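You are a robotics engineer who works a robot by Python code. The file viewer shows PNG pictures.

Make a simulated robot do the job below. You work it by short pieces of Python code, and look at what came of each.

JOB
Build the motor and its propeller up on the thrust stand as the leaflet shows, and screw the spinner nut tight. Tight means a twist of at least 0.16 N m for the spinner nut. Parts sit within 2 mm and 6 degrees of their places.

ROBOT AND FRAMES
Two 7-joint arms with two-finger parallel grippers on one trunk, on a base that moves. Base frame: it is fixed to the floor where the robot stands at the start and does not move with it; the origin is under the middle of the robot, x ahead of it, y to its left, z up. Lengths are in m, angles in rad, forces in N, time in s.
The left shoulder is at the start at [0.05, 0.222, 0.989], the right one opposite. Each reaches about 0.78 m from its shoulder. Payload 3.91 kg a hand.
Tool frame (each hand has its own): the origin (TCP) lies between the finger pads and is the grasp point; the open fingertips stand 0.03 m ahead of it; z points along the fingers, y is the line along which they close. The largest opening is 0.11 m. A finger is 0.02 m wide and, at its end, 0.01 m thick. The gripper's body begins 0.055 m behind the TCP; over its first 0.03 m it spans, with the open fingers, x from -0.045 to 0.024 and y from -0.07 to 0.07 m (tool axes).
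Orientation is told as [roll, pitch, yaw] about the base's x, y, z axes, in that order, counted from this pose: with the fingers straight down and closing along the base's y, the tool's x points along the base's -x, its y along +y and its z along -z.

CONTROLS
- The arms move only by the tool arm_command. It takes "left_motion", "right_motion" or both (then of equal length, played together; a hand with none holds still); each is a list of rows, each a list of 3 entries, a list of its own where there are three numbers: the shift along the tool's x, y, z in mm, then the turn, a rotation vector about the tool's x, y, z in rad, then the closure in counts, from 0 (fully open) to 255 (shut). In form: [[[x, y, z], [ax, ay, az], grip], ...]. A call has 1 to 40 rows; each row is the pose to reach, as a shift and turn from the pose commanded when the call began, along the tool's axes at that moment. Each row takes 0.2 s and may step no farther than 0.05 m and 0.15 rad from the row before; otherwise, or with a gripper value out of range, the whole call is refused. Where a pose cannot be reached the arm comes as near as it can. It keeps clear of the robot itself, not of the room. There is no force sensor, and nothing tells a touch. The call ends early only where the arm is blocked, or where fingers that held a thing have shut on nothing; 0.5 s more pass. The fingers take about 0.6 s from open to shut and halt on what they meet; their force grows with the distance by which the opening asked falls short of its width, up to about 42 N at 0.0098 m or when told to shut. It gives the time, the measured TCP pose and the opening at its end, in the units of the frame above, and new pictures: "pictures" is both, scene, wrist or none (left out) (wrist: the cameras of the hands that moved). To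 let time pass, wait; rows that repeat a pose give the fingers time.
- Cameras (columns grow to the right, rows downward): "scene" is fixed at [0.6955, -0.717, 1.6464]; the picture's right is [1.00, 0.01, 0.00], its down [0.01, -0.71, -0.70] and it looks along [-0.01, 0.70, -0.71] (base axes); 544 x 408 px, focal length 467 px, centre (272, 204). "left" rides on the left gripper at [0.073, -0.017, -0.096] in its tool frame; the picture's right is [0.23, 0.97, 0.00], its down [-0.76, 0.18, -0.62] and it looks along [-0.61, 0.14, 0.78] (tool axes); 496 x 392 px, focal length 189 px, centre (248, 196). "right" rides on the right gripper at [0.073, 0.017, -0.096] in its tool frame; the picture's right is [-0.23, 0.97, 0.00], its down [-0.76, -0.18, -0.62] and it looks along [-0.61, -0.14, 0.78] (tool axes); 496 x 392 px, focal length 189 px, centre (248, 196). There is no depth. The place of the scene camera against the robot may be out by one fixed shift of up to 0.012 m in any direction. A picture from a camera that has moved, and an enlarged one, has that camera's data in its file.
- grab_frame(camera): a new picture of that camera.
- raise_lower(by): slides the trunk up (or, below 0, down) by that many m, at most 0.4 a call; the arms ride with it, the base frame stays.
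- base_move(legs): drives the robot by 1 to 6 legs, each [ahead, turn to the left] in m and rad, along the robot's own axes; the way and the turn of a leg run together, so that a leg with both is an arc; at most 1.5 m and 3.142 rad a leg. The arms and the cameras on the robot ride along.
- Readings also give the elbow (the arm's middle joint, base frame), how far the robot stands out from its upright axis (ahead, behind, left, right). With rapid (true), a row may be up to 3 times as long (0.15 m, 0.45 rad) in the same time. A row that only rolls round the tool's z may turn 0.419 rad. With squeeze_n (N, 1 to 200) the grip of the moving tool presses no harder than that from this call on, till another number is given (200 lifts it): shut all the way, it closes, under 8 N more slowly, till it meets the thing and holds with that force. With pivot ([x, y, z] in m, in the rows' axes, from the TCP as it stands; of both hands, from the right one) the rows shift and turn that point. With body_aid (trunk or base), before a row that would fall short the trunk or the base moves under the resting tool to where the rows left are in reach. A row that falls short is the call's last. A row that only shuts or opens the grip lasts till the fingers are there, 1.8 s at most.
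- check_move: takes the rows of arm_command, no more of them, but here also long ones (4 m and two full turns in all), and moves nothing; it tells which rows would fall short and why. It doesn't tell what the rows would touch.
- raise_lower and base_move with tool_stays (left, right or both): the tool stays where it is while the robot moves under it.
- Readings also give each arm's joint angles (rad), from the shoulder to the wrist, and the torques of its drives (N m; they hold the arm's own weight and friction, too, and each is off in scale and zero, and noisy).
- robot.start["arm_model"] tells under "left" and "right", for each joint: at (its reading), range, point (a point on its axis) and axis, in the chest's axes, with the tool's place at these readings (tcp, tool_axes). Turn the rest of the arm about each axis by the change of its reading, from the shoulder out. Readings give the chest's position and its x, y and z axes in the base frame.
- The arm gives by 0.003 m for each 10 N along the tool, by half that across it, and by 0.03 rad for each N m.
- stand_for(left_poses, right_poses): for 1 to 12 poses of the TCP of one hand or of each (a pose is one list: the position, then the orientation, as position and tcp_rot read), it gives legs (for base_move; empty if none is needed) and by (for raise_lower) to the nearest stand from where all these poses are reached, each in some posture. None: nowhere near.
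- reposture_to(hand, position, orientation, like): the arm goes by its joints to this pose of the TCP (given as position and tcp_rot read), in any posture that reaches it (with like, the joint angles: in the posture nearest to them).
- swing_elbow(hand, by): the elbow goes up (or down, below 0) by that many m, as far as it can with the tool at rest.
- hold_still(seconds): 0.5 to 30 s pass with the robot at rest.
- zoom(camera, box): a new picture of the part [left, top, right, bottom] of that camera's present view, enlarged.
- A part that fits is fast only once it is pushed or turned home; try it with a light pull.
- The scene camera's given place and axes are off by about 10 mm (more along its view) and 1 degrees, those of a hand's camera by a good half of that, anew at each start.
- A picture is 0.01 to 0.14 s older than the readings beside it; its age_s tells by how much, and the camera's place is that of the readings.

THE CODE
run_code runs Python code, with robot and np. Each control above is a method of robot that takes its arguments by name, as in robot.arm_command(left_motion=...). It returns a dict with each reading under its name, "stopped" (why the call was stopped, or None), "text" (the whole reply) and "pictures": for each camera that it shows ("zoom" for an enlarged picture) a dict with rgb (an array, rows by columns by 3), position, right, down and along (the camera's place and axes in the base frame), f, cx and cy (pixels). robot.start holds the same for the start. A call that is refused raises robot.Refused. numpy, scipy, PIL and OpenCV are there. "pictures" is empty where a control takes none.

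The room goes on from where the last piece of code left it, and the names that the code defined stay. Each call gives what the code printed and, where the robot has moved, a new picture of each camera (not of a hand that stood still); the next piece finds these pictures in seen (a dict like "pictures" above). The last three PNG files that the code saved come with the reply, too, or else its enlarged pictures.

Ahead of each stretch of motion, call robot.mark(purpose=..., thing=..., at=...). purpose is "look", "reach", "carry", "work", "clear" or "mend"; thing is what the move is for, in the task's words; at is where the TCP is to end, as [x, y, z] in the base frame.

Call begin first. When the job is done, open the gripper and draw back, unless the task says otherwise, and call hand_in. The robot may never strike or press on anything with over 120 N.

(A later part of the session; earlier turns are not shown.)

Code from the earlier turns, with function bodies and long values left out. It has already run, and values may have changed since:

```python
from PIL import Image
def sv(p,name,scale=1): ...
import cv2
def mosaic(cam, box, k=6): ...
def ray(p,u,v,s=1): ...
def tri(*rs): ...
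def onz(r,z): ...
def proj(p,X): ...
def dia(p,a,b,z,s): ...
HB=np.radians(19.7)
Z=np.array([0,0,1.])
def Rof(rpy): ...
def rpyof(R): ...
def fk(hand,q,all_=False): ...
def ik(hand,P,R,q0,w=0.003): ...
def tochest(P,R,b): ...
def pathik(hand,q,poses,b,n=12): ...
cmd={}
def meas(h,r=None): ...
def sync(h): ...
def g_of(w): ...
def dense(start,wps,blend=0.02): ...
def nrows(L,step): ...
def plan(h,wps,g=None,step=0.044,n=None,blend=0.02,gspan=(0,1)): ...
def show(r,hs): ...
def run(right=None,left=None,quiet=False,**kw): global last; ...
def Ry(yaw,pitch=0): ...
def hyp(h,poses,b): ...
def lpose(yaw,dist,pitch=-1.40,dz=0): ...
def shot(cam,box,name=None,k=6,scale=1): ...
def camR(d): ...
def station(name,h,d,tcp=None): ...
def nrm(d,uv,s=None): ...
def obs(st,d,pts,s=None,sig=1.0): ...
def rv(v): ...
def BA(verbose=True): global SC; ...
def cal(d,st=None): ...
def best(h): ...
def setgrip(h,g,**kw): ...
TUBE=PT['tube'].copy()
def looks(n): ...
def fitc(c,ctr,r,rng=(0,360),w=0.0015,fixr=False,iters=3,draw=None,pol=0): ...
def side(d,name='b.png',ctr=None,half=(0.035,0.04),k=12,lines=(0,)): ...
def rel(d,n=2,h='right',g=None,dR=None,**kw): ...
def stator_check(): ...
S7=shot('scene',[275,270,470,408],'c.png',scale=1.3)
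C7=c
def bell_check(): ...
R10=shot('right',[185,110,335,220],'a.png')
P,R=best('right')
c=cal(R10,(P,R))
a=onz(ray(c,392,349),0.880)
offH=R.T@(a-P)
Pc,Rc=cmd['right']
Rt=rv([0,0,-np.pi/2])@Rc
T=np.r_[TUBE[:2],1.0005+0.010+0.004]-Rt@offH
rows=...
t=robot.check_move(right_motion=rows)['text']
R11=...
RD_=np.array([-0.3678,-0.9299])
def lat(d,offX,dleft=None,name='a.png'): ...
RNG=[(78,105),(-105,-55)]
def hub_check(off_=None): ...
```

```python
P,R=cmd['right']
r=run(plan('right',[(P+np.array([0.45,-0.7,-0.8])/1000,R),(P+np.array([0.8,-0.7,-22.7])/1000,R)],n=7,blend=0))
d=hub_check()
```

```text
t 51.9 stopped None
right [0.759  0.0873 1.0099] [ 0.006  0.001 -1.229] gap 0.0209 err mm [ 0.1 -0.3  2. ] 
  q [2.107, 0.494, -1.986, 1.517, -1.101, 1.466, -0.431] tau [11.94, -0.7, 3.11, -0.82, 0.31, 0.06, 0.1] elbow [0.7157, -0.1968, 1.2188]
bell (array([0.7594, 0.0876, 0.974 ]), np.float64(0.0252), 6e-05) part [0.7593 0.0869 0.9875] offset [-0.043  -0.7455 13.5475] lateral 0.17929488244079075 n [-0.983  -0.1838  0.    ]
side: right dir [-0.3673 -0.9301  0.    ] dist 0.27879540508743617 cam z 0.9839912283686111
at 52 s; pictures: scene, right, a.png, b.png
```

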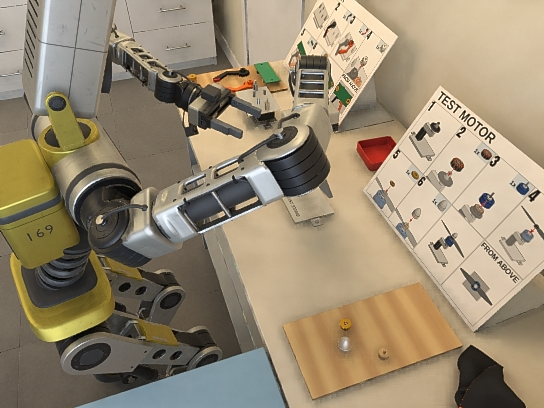

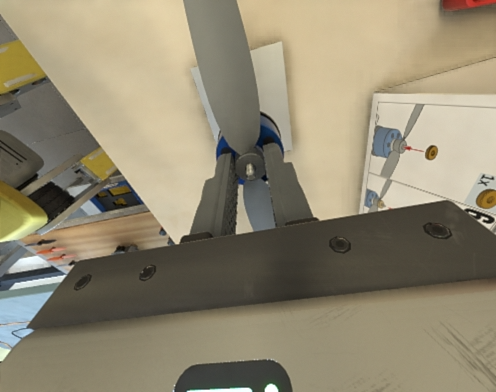

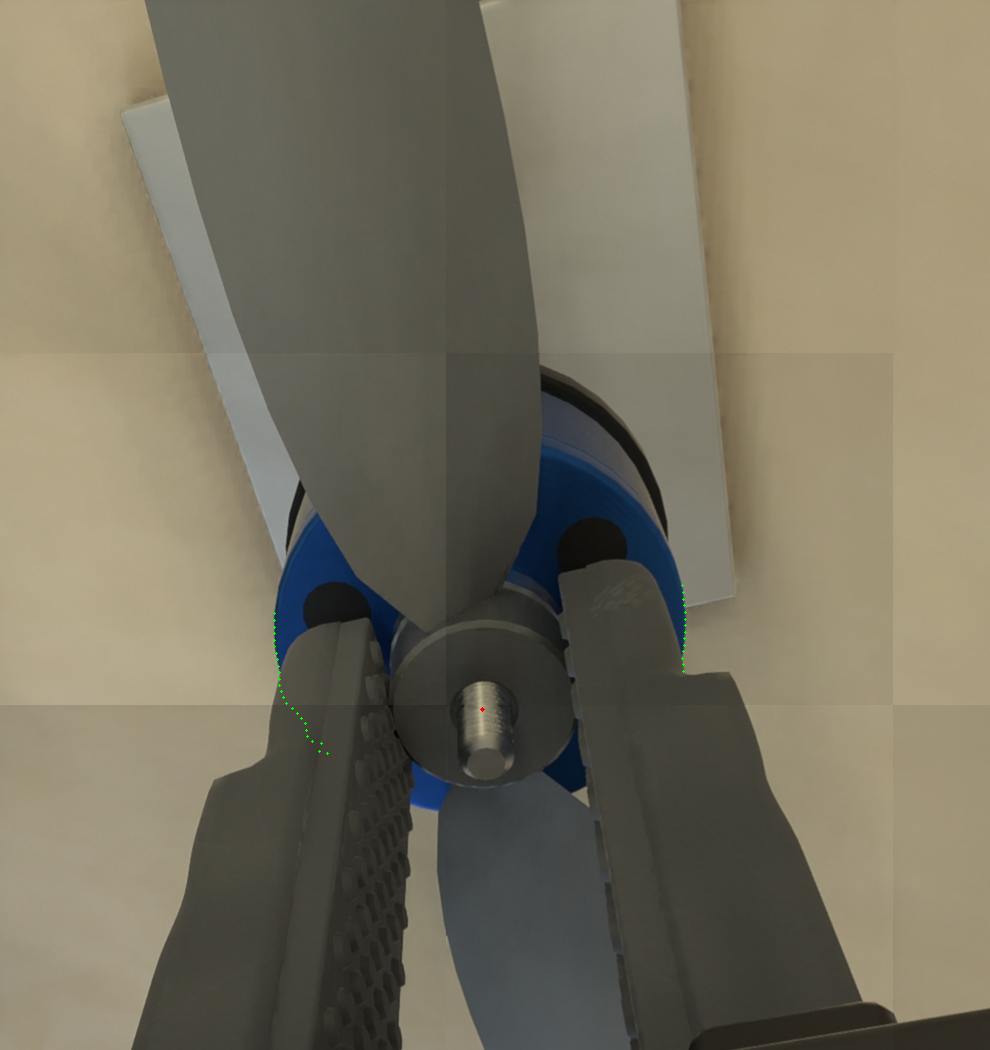

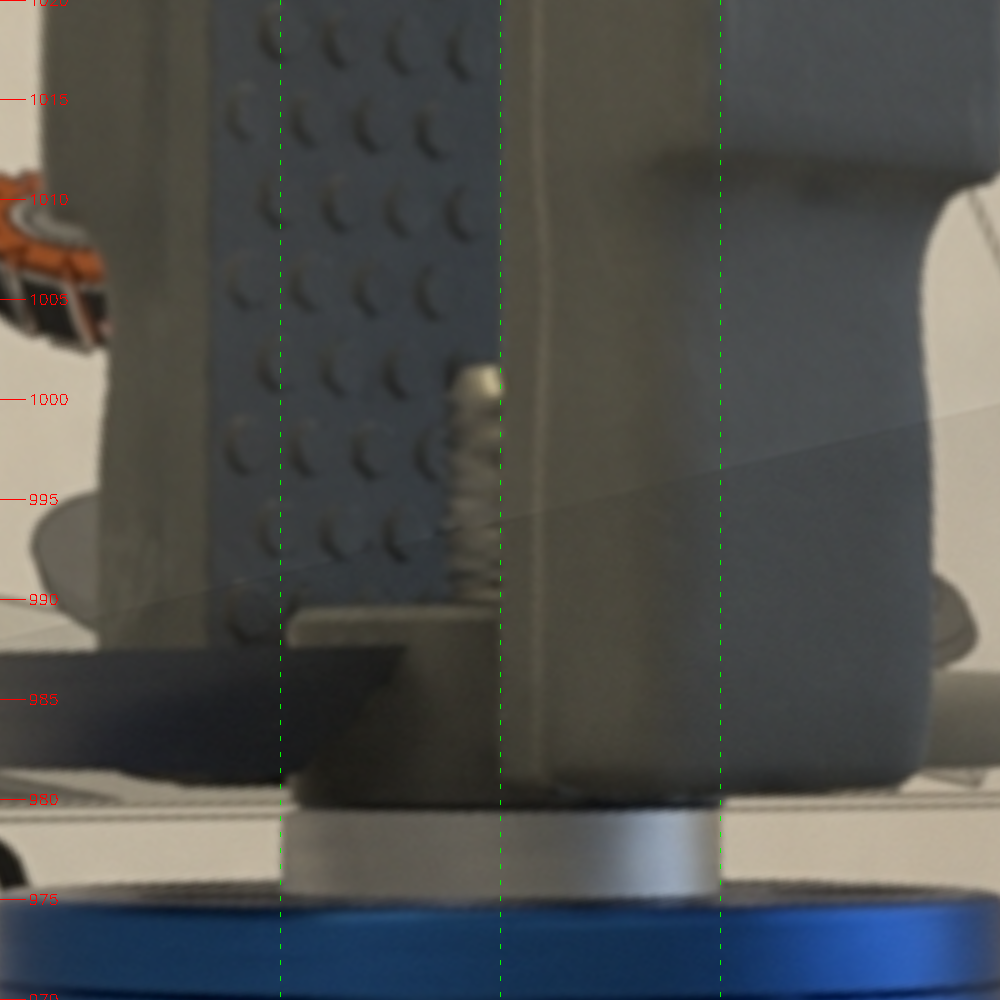

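```python
robot.mark(purpose='clear',thing='propeller',at=[0.759,0.0875,1.06])
r=setgrip('right',g_of(0.042))
G=np.array([0.8194,-0.2553,0.8975])
robot.mark(purpose='reach',thing='washer',at=G.tolist())
p0,R=cmd['right']; YW=HB-np.pi/2
rows=plan('right',[(p0+[0,0,0.06],R),(G+[0,0,0.085],Ry(YW)),(G+[0,0,0.016],Ry(YW))],blend=0.014)
r=run(rows)
R12=shot('right',[170,100,335,225],'a.png')
side(shot('left',[175,25,330,145]),ctr=np.r_[TUBE[:2],0.985],half=(0.07,0.04),k=10,lines=(0,))
S12=shot('scene',[255,120,365,235],'c.png',scale=1.5)
```

```text
t 52.5 stopped None
right [0.7595 0.0879 1.0082] [ 0.004 -0.006 -1.228] gap 0.0418 err mm [0.6 0.3 0.3] 
  q [2.103, 0.489, -1.99, 1.513, -1.101, 1.47, -0.429] tau [13.29, -1.08, 4.08, -2.15, 0.09, -0.02, 0.07] elbow [0.7141, -0.194, 1.2169]
t 55.8 stopped None
right [ 0.8192 -0.2535  0.9164] [ 0.002 -0.004 -1.226] gap 0.0418 err mm [-0.2  1.8  2.9] 
  q [2.185, 1.597, -2.117, 1.908, -1.567, 1.639, -1.018] tau [5.74, -6.16, 4.74, 0.44, 0.15, -0.14, 0.13] elbow [0.6254, -0.4645, 1.0869]
side: right dir [-0.3679 -0.9298  0.    ] dist 0.27865893683520326 cam z 0.9838932268852412
at 56 s; pictures: scene, right, a.png, b.png, c.png
```

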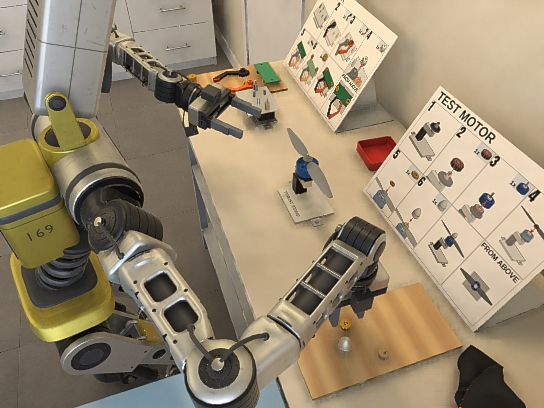

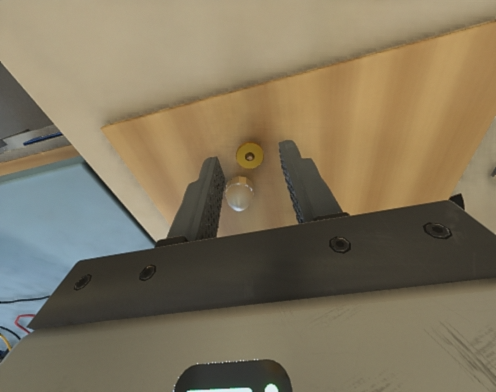

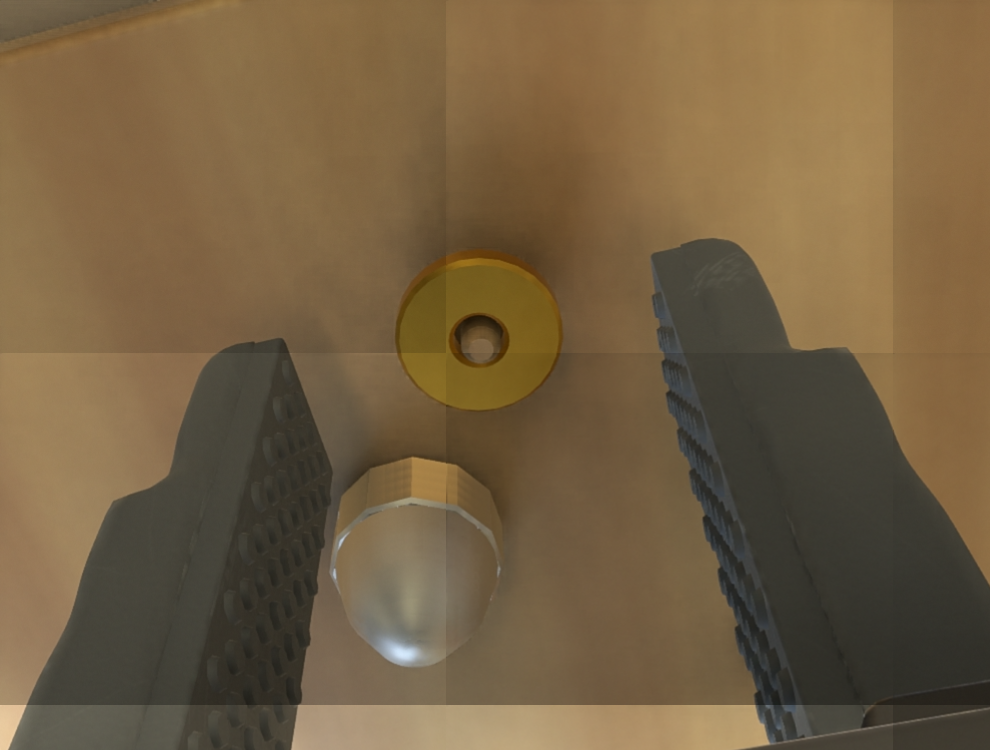

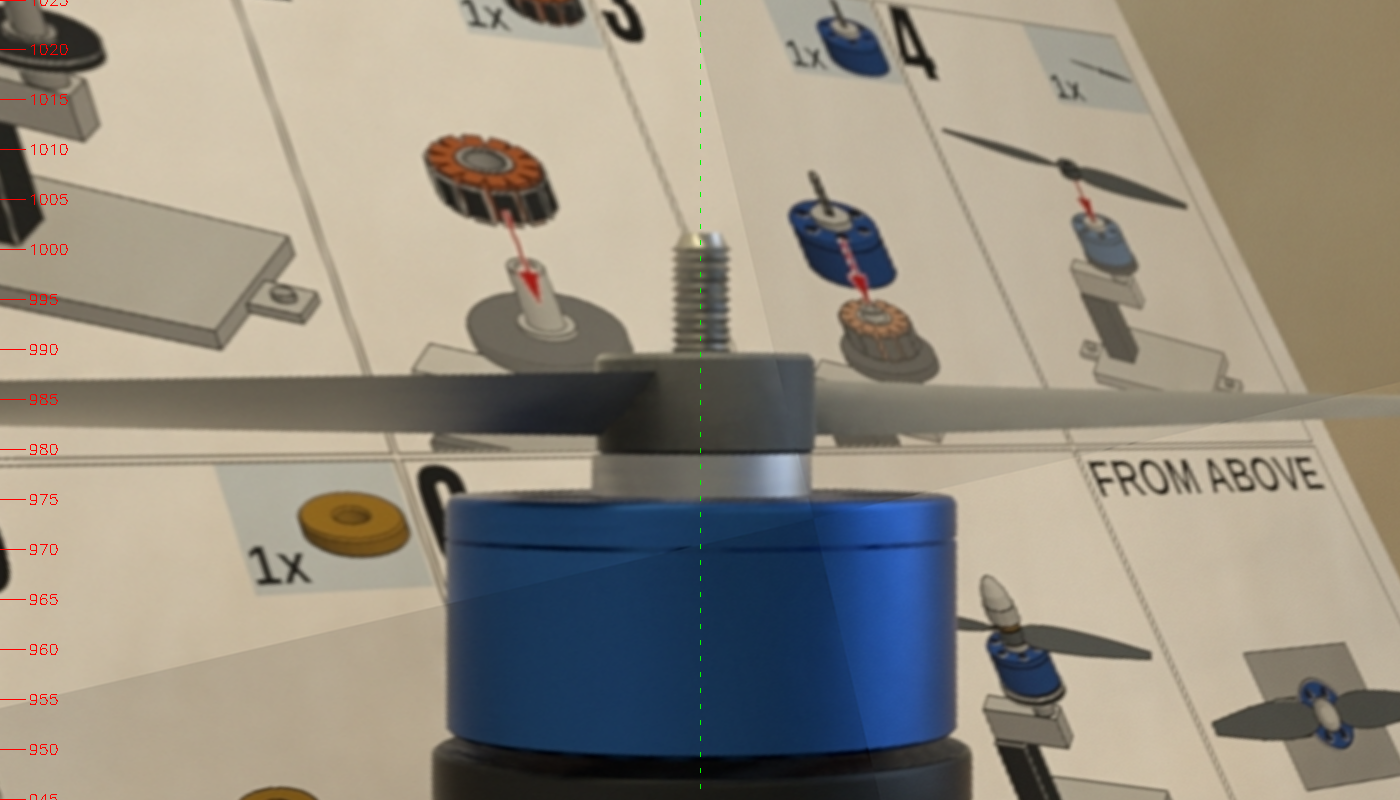

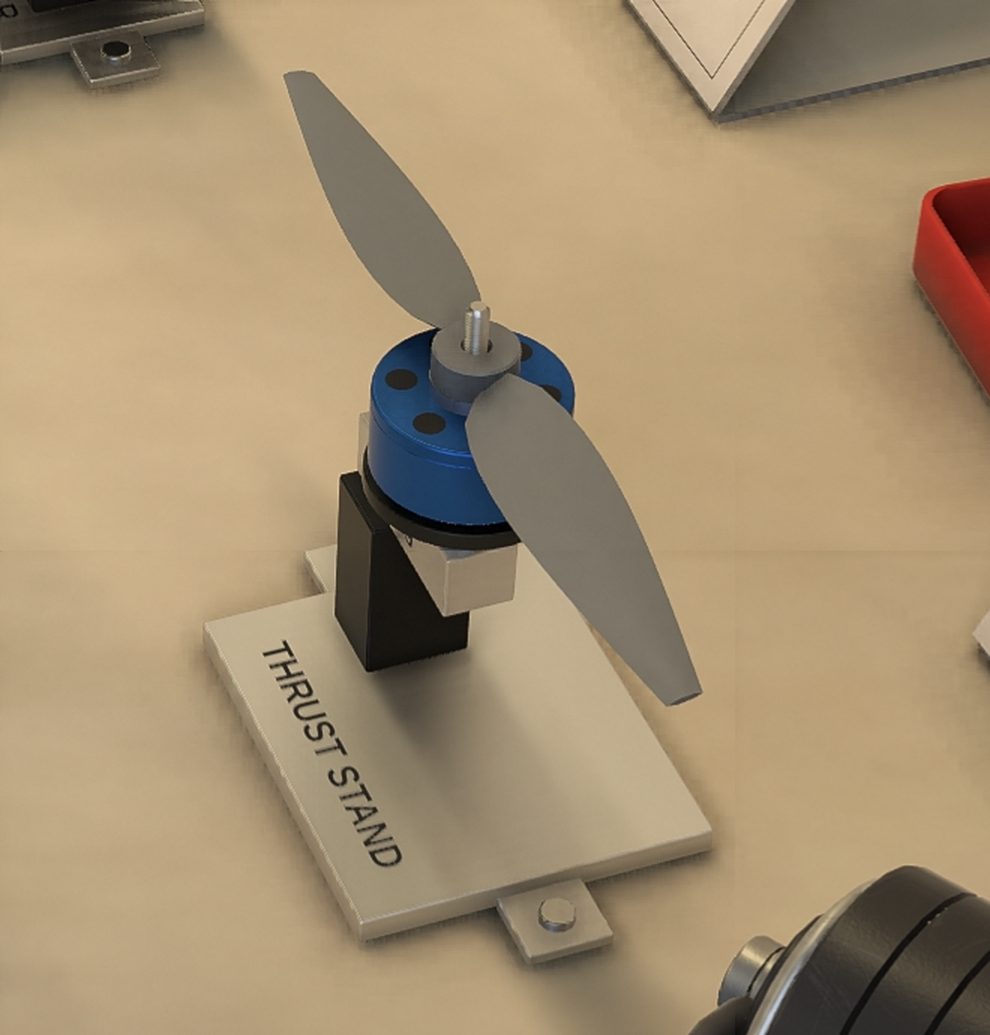

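```python
cs=cal(S12); a=onz(ray(cs,299,73,1.5),0.9835);b=onz(ray(cs,686,699,1.5),0.9835);print('prop dir',np.degrees(np.arctan2(*(a-b)[1::-1])),(a+b)/2)
P,R=best('right'); c=cal(R12,(P,R)); C12=c
W,e=tri(ray(c,479,341),ray(C7,615,230),ray(cal(S7),548,414,1.3));print('washer',W,e,'TCP',P)
W1=onz(ray(c,479,341),W[2]);print(W1)
for z in [0.8695,0.8685,0.8675]: print(z,np.linalg.norm((onz(ray(c,479,249),z)-W1)[:2]))
print('nut bottom vertex',onz(ray(c,413,457),0.857),'top vertex',[onz(ray(c,411,498),z) for z in (0.866,0.868,0.87)])
dxy=W1-P
r=rel([1000*dxy[0]+0.6,1000*dxy[1],1000*(W[2]-0.004+0.03-0.0007-P[2])],n=4)
d=shot('right',[185,110,335,220],'a.png'); P,R=best('right'); c=cal(d,(P,R))
a=fitc(c,W1-[0,0,0.0006],0.0107,rng=[(-130,-30)],w=0.002,fixr=True);print(a,R.T@(a[0]-P))
S13=shot('scene',[320,290,390,360],'c.png',scale=2)
```

```text
prop dir 109.26351284161898 [0.7607 0.0875 0.9835]
washer [ 0.8194 -0.2556  0.8733] [np.float64(0.3), np.float64(0.6), np.float64(0.4)] TCP [ 0.8193 -0.2534  0.9156]
[ 0.8196 -0.2559  0.8733]
0.8695 0.010811905367587301
0.8685 0.010393870486987807
0.8675 0.009975906825394749
nut bottom vertex [ 0.8131 -0.285   0.857 ] top vertex [array([ 0.8132, -0.2865,  0.866 ]), array([ 0.8131, -0.2851,  0.868 ]), array([ 0.813 , -0.2837,  0.87  ])]
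t 56.9 stopped None
right [ 0.821  -0.258   0.8984] [ 0.004 -0.004 -1.226] gap 0.0418 err mm [ 0.6 -0.2  1.9] 
  q [2.149, 1.609, -2.136, 1.902, -1.592, 1.59, -1.031] tau [5.45, -5.24, 4.49, 0.54, 0.02, -0.13, 0.03] elbow [0.6209, -0.465, 1.0835]
(array([ 0.8196, -0.2556,  0.8727]), 0.0107, 6e-05) [ 0.0023 -0.0001  0.0249]
at 57 s; pictures: scene, right, a.png, c.png
```

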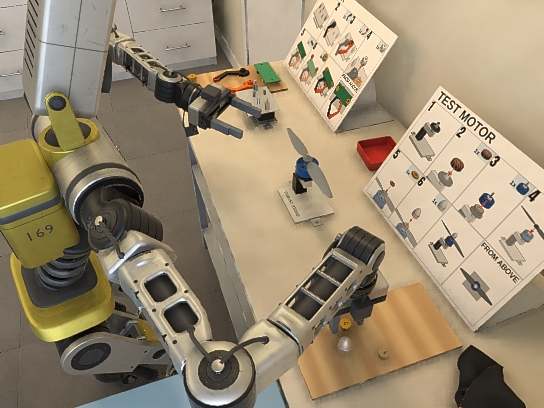

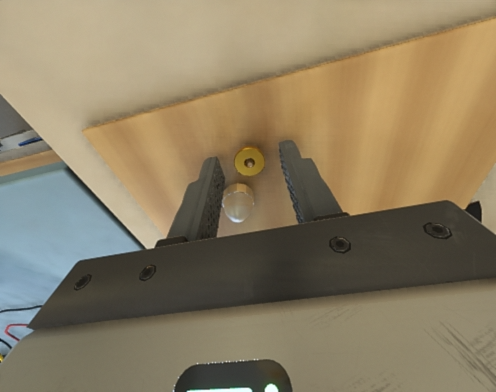

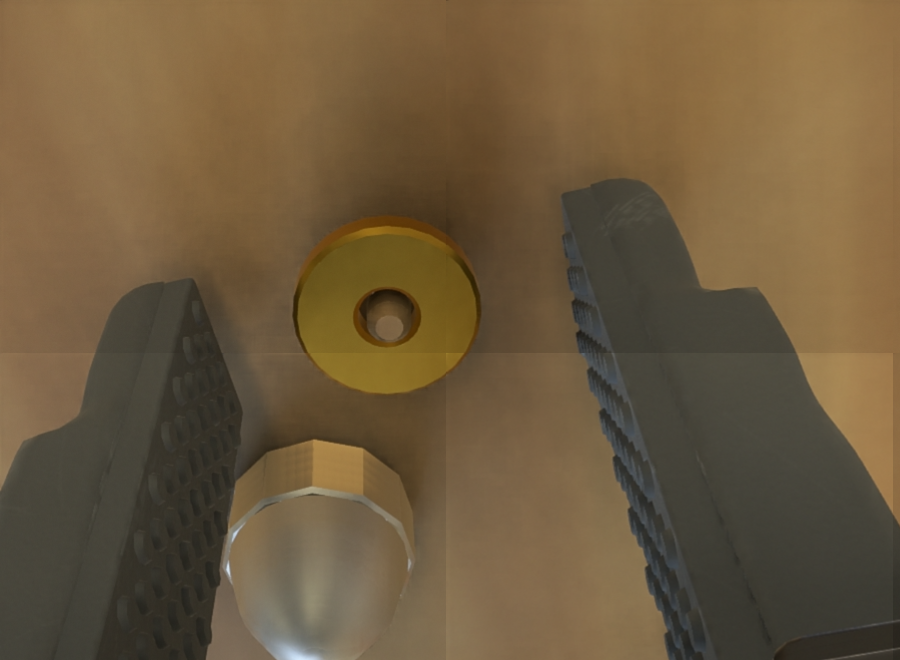

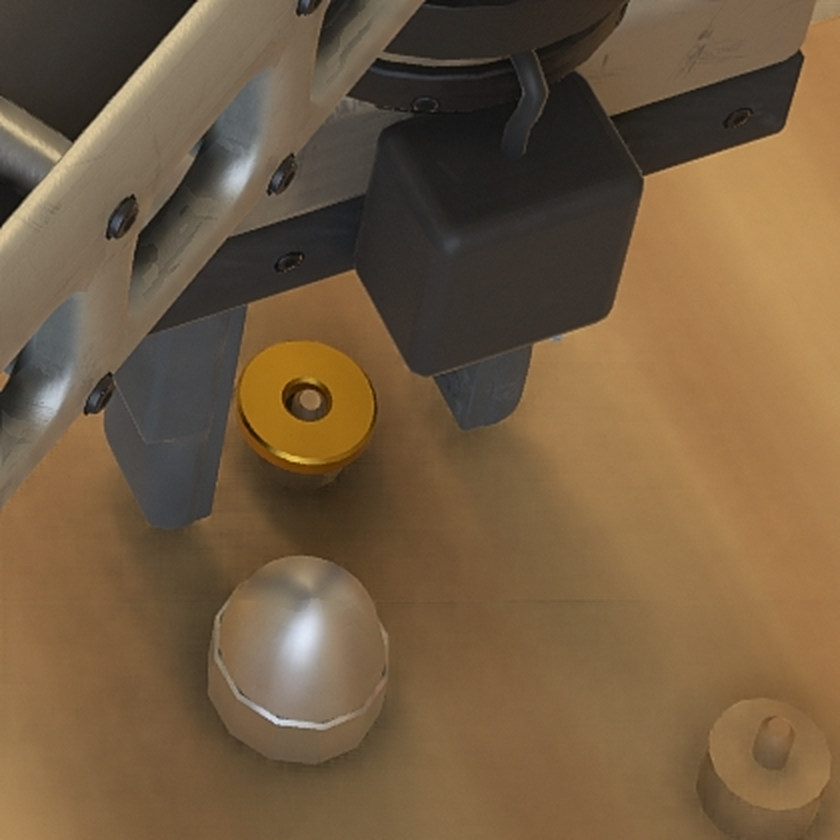

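```python
r=setgrip('right',255,squeeze_n=22)
R13=shot('right',[185,110,335,220],'a.png')
S13=shot('scene',[320,290,390,360],'c.png',scale=2)
```

```text
t 58.3 stopped None
right [ 0.8211 -0.2582  0.8983] [ 0.004 -0.004 -1.226] gap 0.0212 err mm [ 0.7 -0.4  1.8] 
  q [2.149, 1.609, -2.136, 1.902, -1.592, 1.588, -1.031] tau [5.76, -5.65, 4.59, 0.84, 0.07, -0.07, 0.08] elbow [0.6209, -0.465, 1.0835]
at 58 s; pictures: scene, right, a.png, c.png
```

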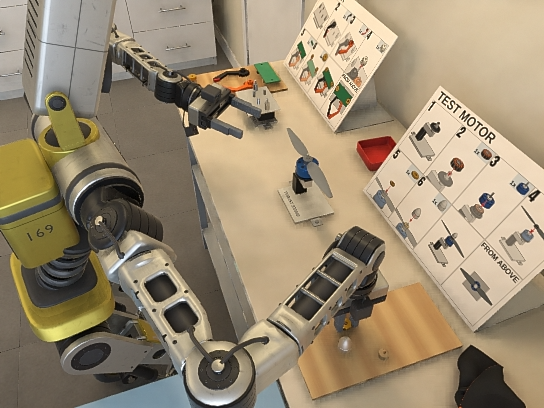

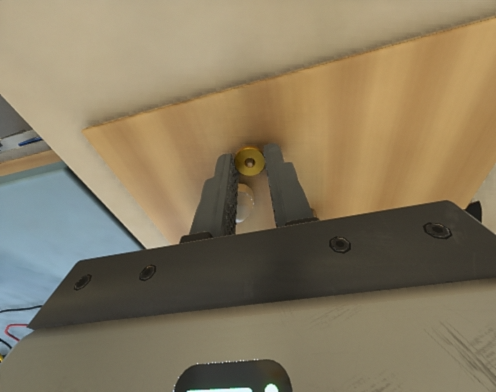

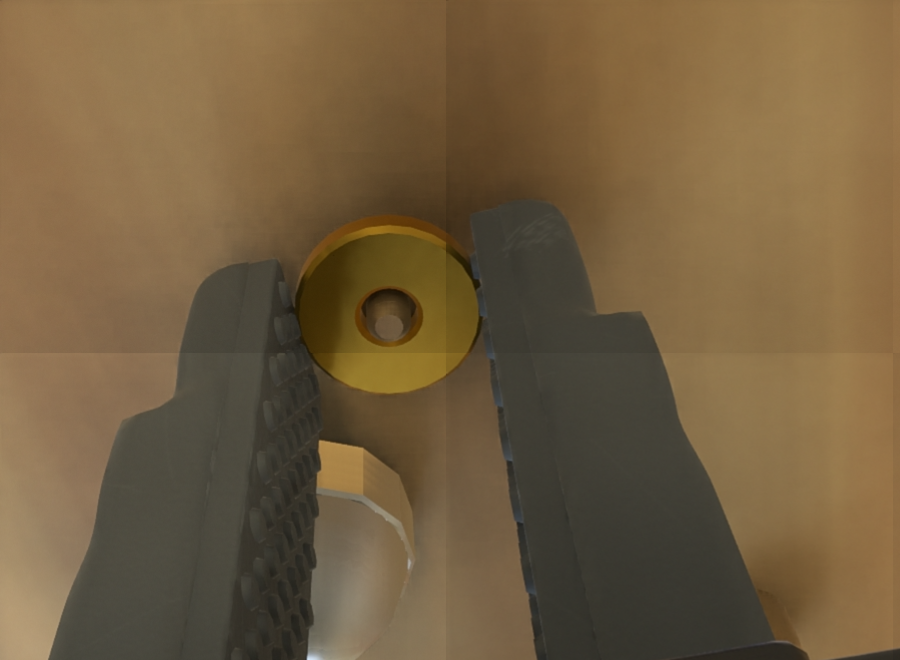

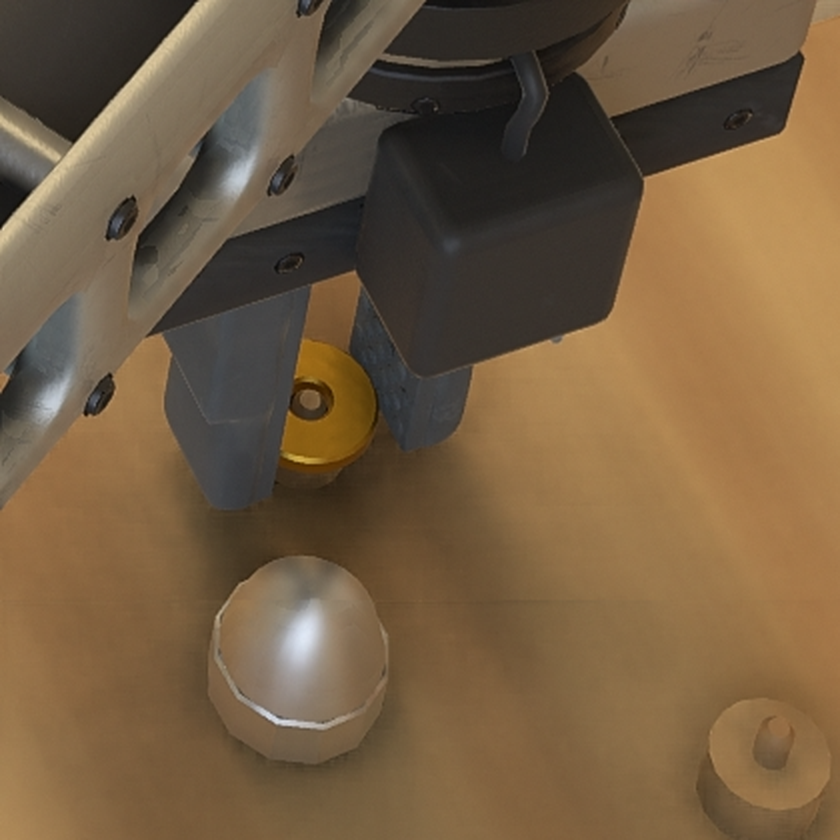

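```python
P,R=best('right'); c=cal(R13,(P,R))
a=onz(ray(c,389,317),0.873); offW=R.T@(a-P); print(a,offW)
Pc,Rc=cmd['right']
T=np.r_[TUBE[:2],1.0005+0.004+0.004]-Rc@offW+[-0.0018,0,-0.001]
robot.mark(purpose='carry',thing='washer',at=(T-[0,0,0.014]).tolist())
rows=plan('right',[(Pc+[0,0,0.09],Rc),([0.797,-0.12,1.06],Rc),(T+[0.002,-0.012,0.028],Rc),(T,Rc)],blend=0.018,step=0.042)
r=run(rows)
d=hub_check(offW)
```

```text
[ 0.8199 -0.2559  0.873 ] [0.0022 0.0001 0.0244]
t 61.5 stopped None
right [0.7592 0.0879 1.0316] [ 0.001 -0.004 -1.229] gap 0.0209 err mm [-0.2  2.2 -0.3] 
  q [2.066, 0.506, -1.864, 1.478, -1.143, 1.58, -0.422] tau [13.13, -1.13, 4.33, -1.57, 0.05, -0.19, 0.11] elbow [0.7211, -0.1982, 1.2102]
bell (array([0.7592, 0.0887, 0.974 ]), np.float64(0.02505), 4e-05) part [0.7597 0.0893 1.0066] offset [ 0.4822  0.6305 32.6343] lateral -0.5789711798887873 n [-0.9865 -0.1638  0.    ]
side: right dir [-0.3678 -0.9299  0.    ] dist 0.27864092355959663 cam z 0.9838433182659497
at 62 s; pictures: scene, right, a.png, b.png
```

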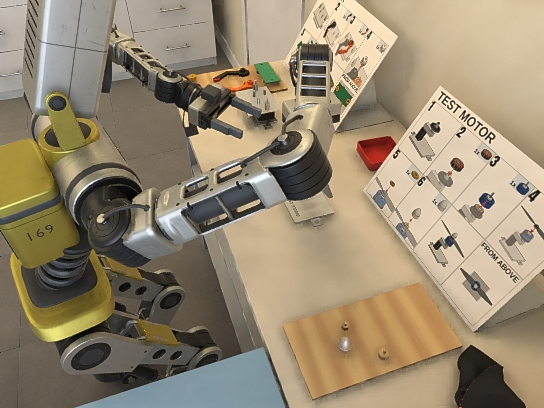

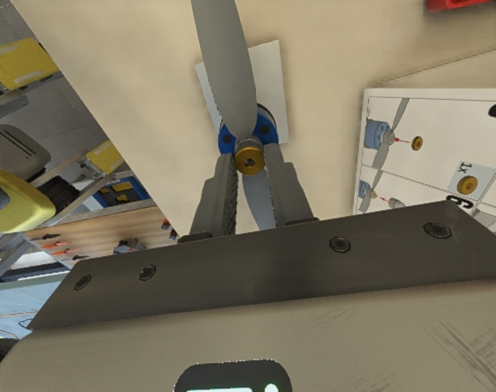

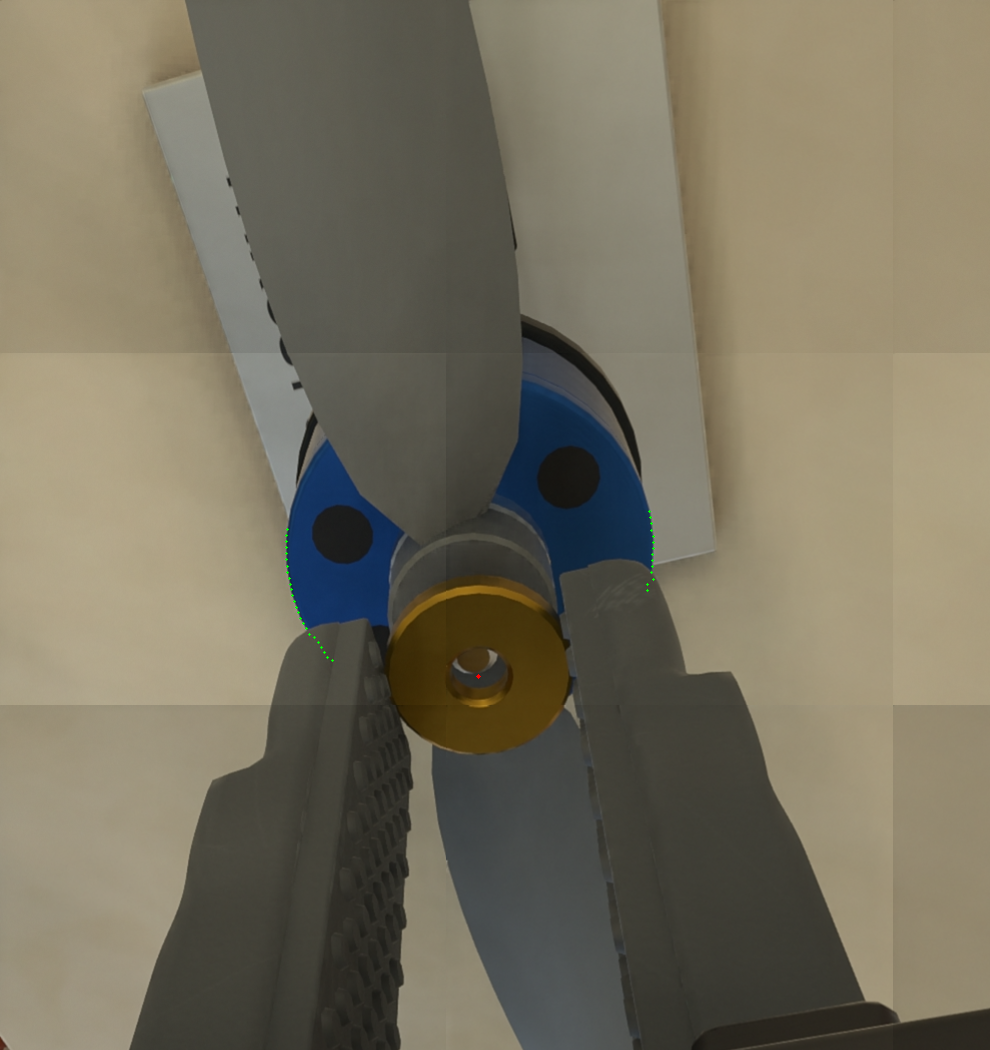

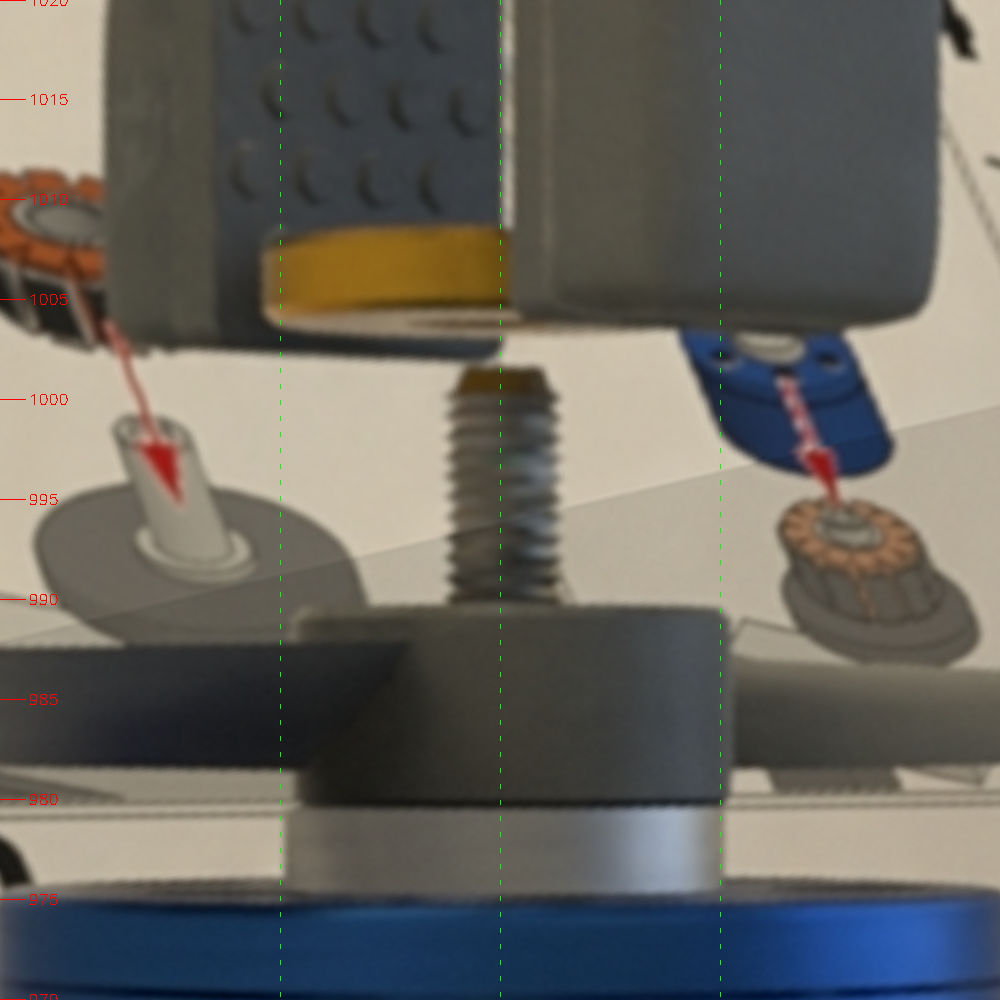

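```python
r=rel([-0.35,-0.95,-1.5],n=1)
d=hub_check(offW)
```

```text
t 62.1 stopped None
right [0.7576 0.0857 1.0322] [ 0.004 -0.003 -1.227] gap 0.0209 err mm [-1.4  0.9  1.8] 
  q [2.068, 0.511, -1.864, 1.489, -1.145, 1.578, -0.417] tau [13.99, -0.25, 4.26, -1.47, 0.03, -0.16, 0.12] elbow [0.7174, -0.2012, 1.2126]
bell (array([0.7588, 0.0881, 0.974 ]), np.float64(0.02531), 4e-05) part [0.7576 0.0885 1.0078] offset [-1.1952  0.3708 33.8195] lateral 1.09558687251847 n [-0.9794 -0.202   0.    ]
side: right dir [-0.3683 -0.9297  0.    ] dist 0.2786957936201647 cam z 0.9838435453492799
at 62 s; pictures: scene, a.png, b.png
```

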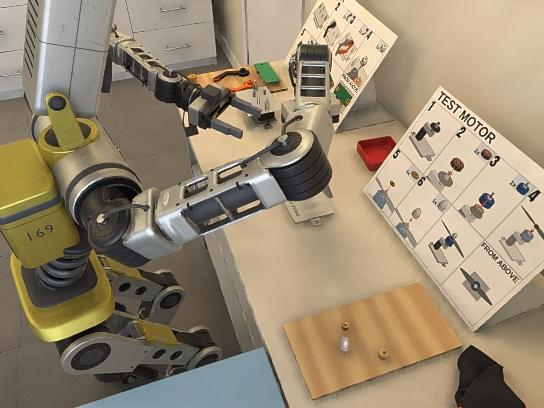

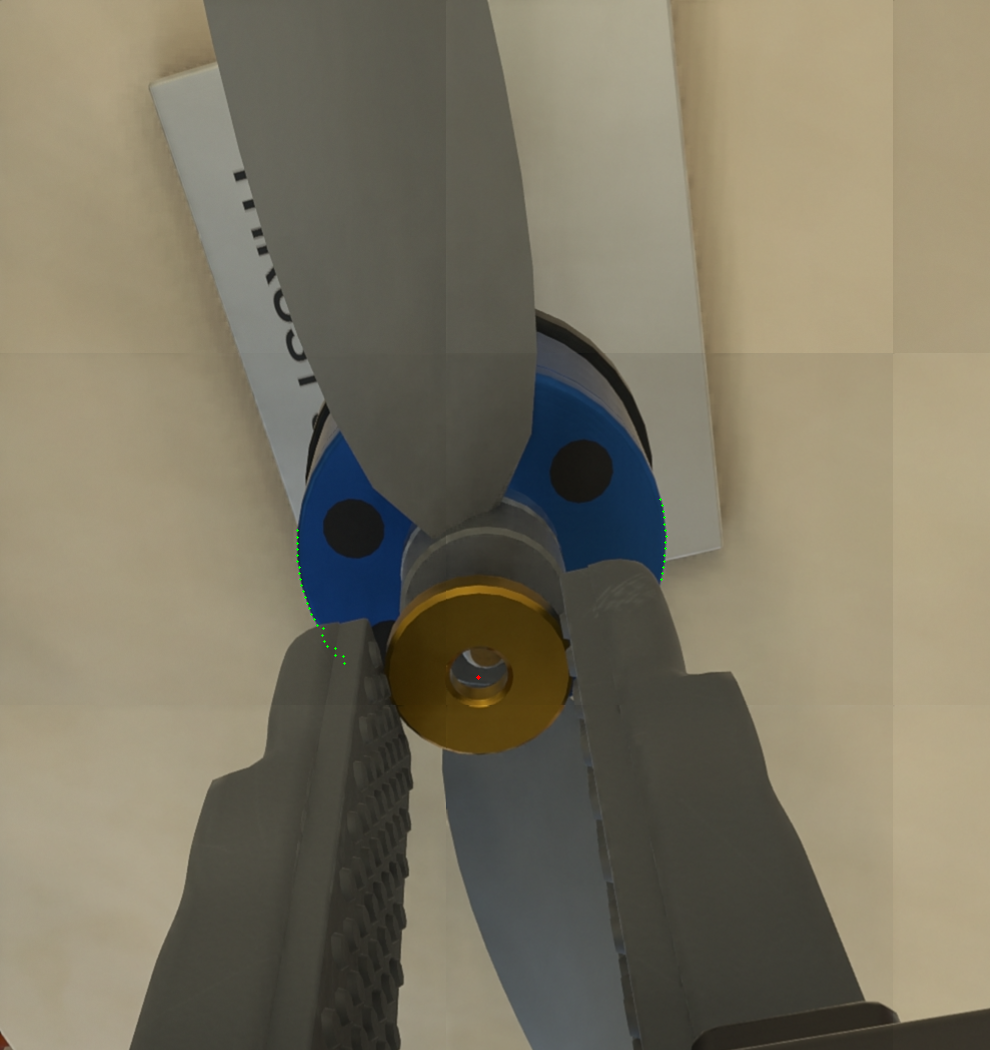

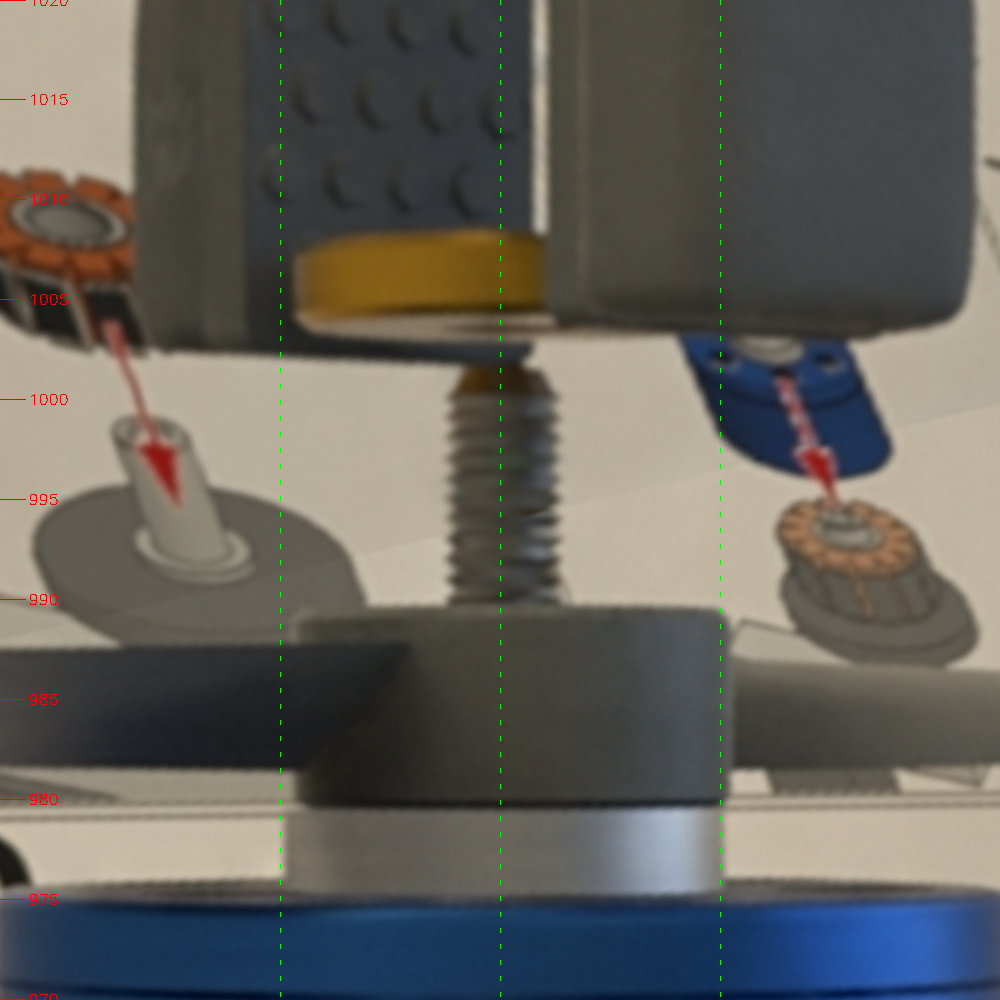

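```python
P,R=cmd['right']
r=run(plan('right',[(P+np.array([0.9,0,-1.2])/1000,R),(P+np.array([0.9,0,-12.3])/1000,R)],n=5,blend=0))
d=hub_check(offW)
```

```text
t 63.5 stopped None
right [0.76   0.0851 1.0188] [ 0.004 -0.004 -1.229] gap 0.0209 err mm [0.1 0.3 0.7] 
  q [2.047, 0.522, -1.873, 1.508, -1.164, 1.552, -0.412] tau [13.2, -1.11, 3.88, -1.82, 0.12, 0.11, 0.05] elbow [0.7225, -0.2027, 1.2041]
bell (array([0.76  , 0.0877, 0.974 ]), np.float64(0.02524), 4e-05) part [0.7603 0.0869 0.9942] offset [ 0.2292 -0.8113 20.2247] lateral -0.09139831190382675 n [-0.9861 -0.166   0.    ]
side: right dir [-0.368  -0.9298  0.    ] dist 0.27877028535325526 cam z 0.9838932353372697
at 63 s; pictures: scene, right, a.png, b.png
```

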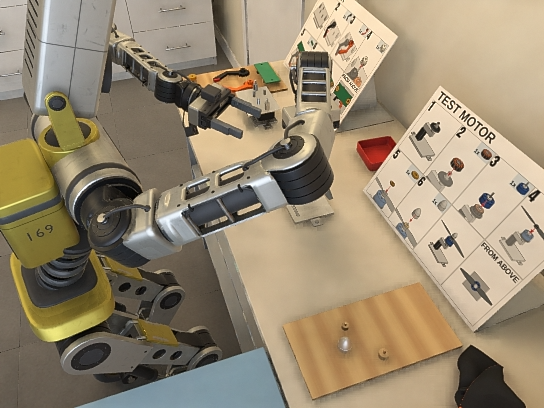

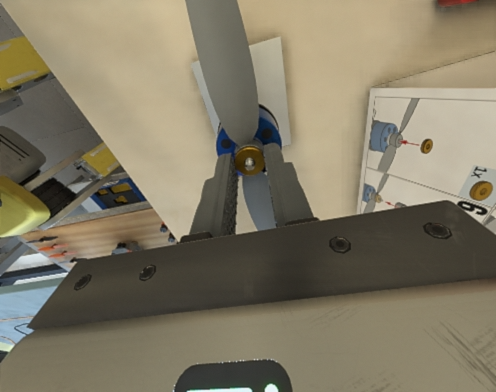

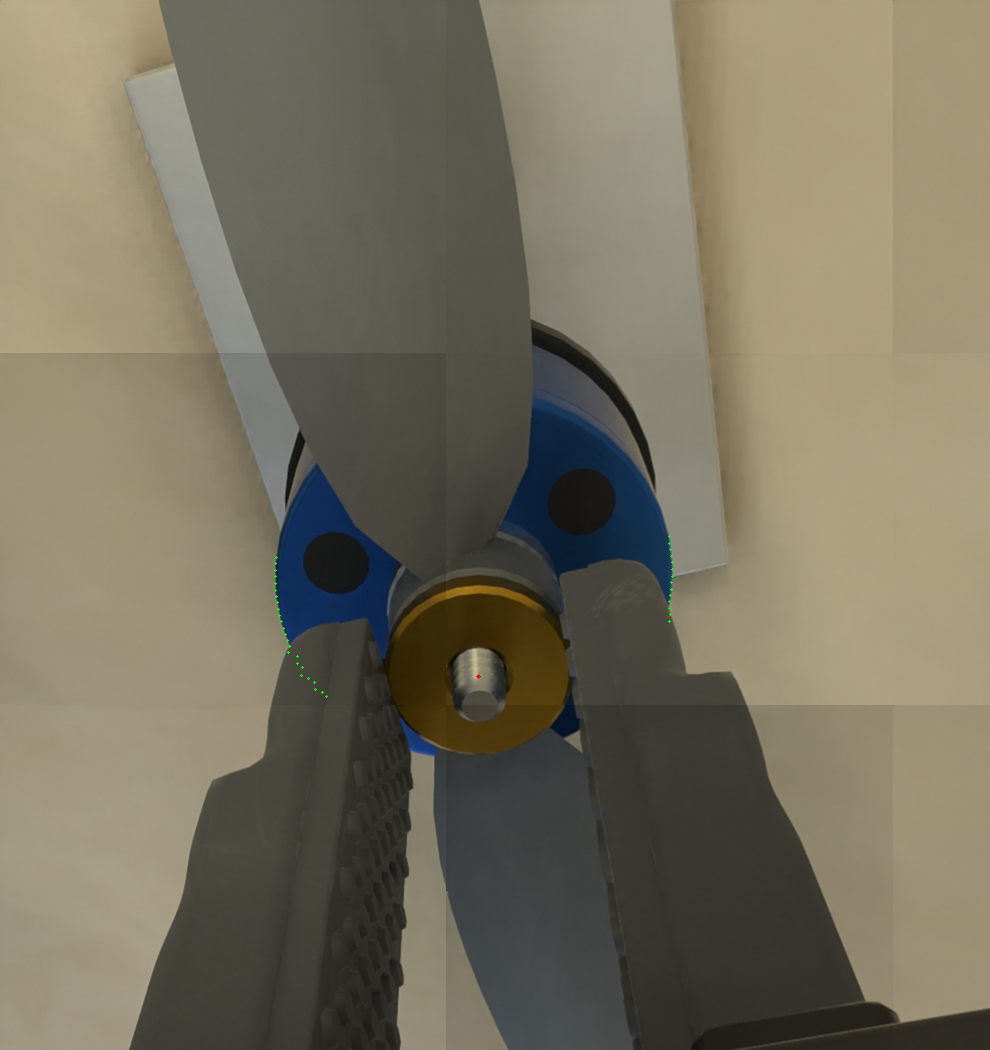

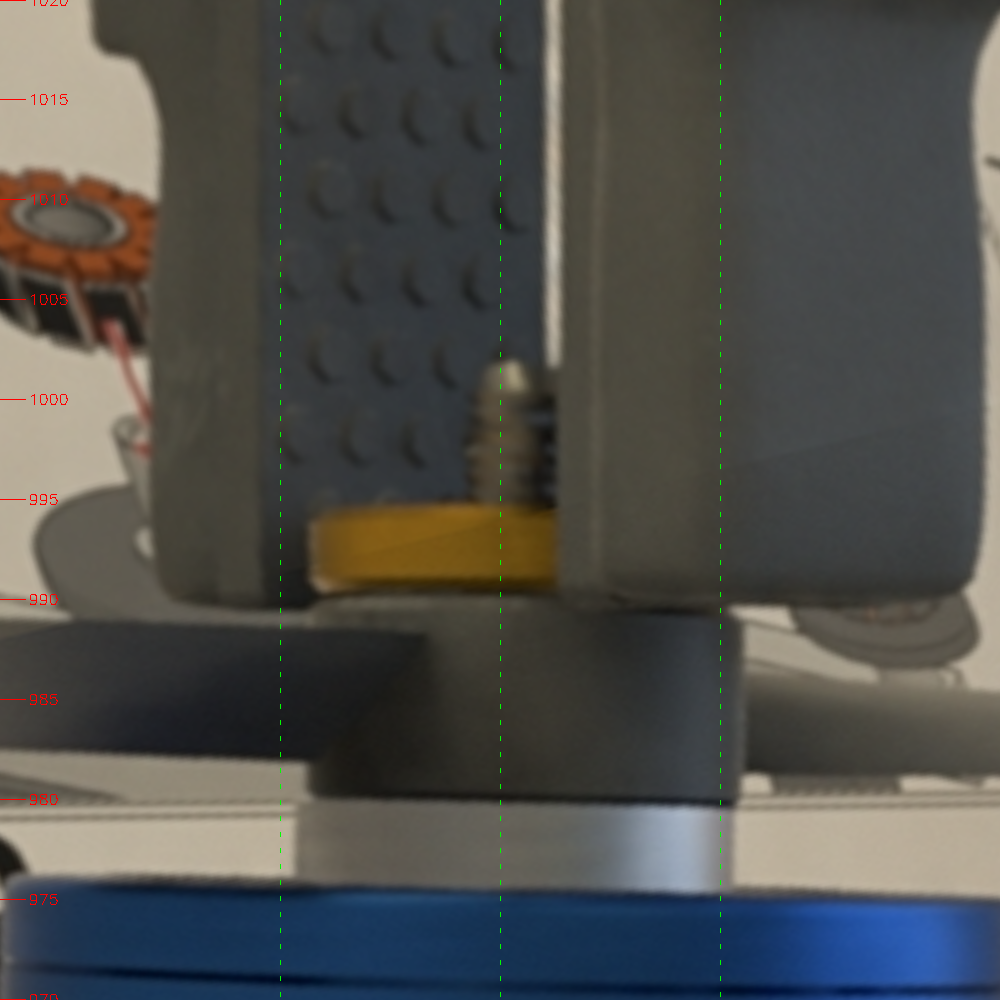

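```python
robot.mark(purpose='clear',thing='washer',at=[0.76,0.086,1.06])
r=setgrip('right',g_of(0.046))
AX=np.r_[TUBE[:2],0.9635]
YL=0.30; RL_=Ry(YL,-1.40); dirL=np.array([np.cos(YL),np.sin(YL),0])
LH=AX-RL_[:,2]*0.0235; LPRE=LH-dirL*0.045
G=np.array([0.8158,-0.2975,0.8895]); YN=0.401
p0,R=cmd['right']
n=19
rr=plan('right',[(p0+[0,0,0.045],R),([0.79,-0.1,1.055],Ry(-0.5)),(G+[0,0,0.09],Ry(YN)),(G+[0,0,0.028],Ry(YN))],blend=0.014,n=n)
ll=plan('left',[(LPRE,RL_)],n=n,g=g_of(0.074))
t=robot.check_move(right_motion=rr,left_motion=ll)['text'];print(t)
t2=robot.check_move(left_motion=plan('left',[(LPRE,RL_),(LH,RL_)],n=n,blend=0))['text'];print(t2)
if 'every row' in t and 'every row' in t2:
    robot.mark(purpose='reach',thing='spinner nut',at=G.tolist())
    r=run(rr,ll)
    R14=shot('right',[170,90,335,225],'a.png')
    L14=shot('left',[130,40,390,250],'b.png')
    S14=shot('scene',[190,100,365,235],'c.png',scale=1.3)
```

```text
t 64.0 stopped None
right [0.76   0.0851 1.0186] [ 0.004 -0.004 -1.229] gap 0.0457 err mm [0.1 0.3 0.5] 
  q [2.047, 0.522, -1.873, 1.508, -1.164, 1.553, -0.412] tau [13.65, -0.39, 4.29, -1.47, 0.07, -0.09, 0.07] elbow [0.7225, -0.2027, 1.2041]
every row is in reach
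every row is in reach
t 68.3 stopped None
right [ 0.8159 -0.2982  0.9188] [-0.002 -0.002  0.394] gap 0.0457 err mm [ 0.1 -0.7  1.3] 
  q [2.098, 1.723, -1.965, 1.894, -1.604, 1.714, -2.768] tau [4.67, -5.07, 4.83, 1.28, 0.1, 0.0, 0.11] elbow [0.5956, -0.4811, 1.0684]
left [0.6976 0.0669 0.968 ] [-0.009 -1.403  0.309] gap 0.0761 err mm [ 2.2 -0.8  0.5] 
  q [1.258, 0.017, -1.669, 1.981, -0.161, -1.691, 1.56] tau [10.61, -1.49, 4.32, 1.57, -0.95, 0.11, 0.03] elbow [0.4506, 0.2917, 0.9973]
at 68 s; pictures: scene, right, left, a.png, b.png, c.png
```

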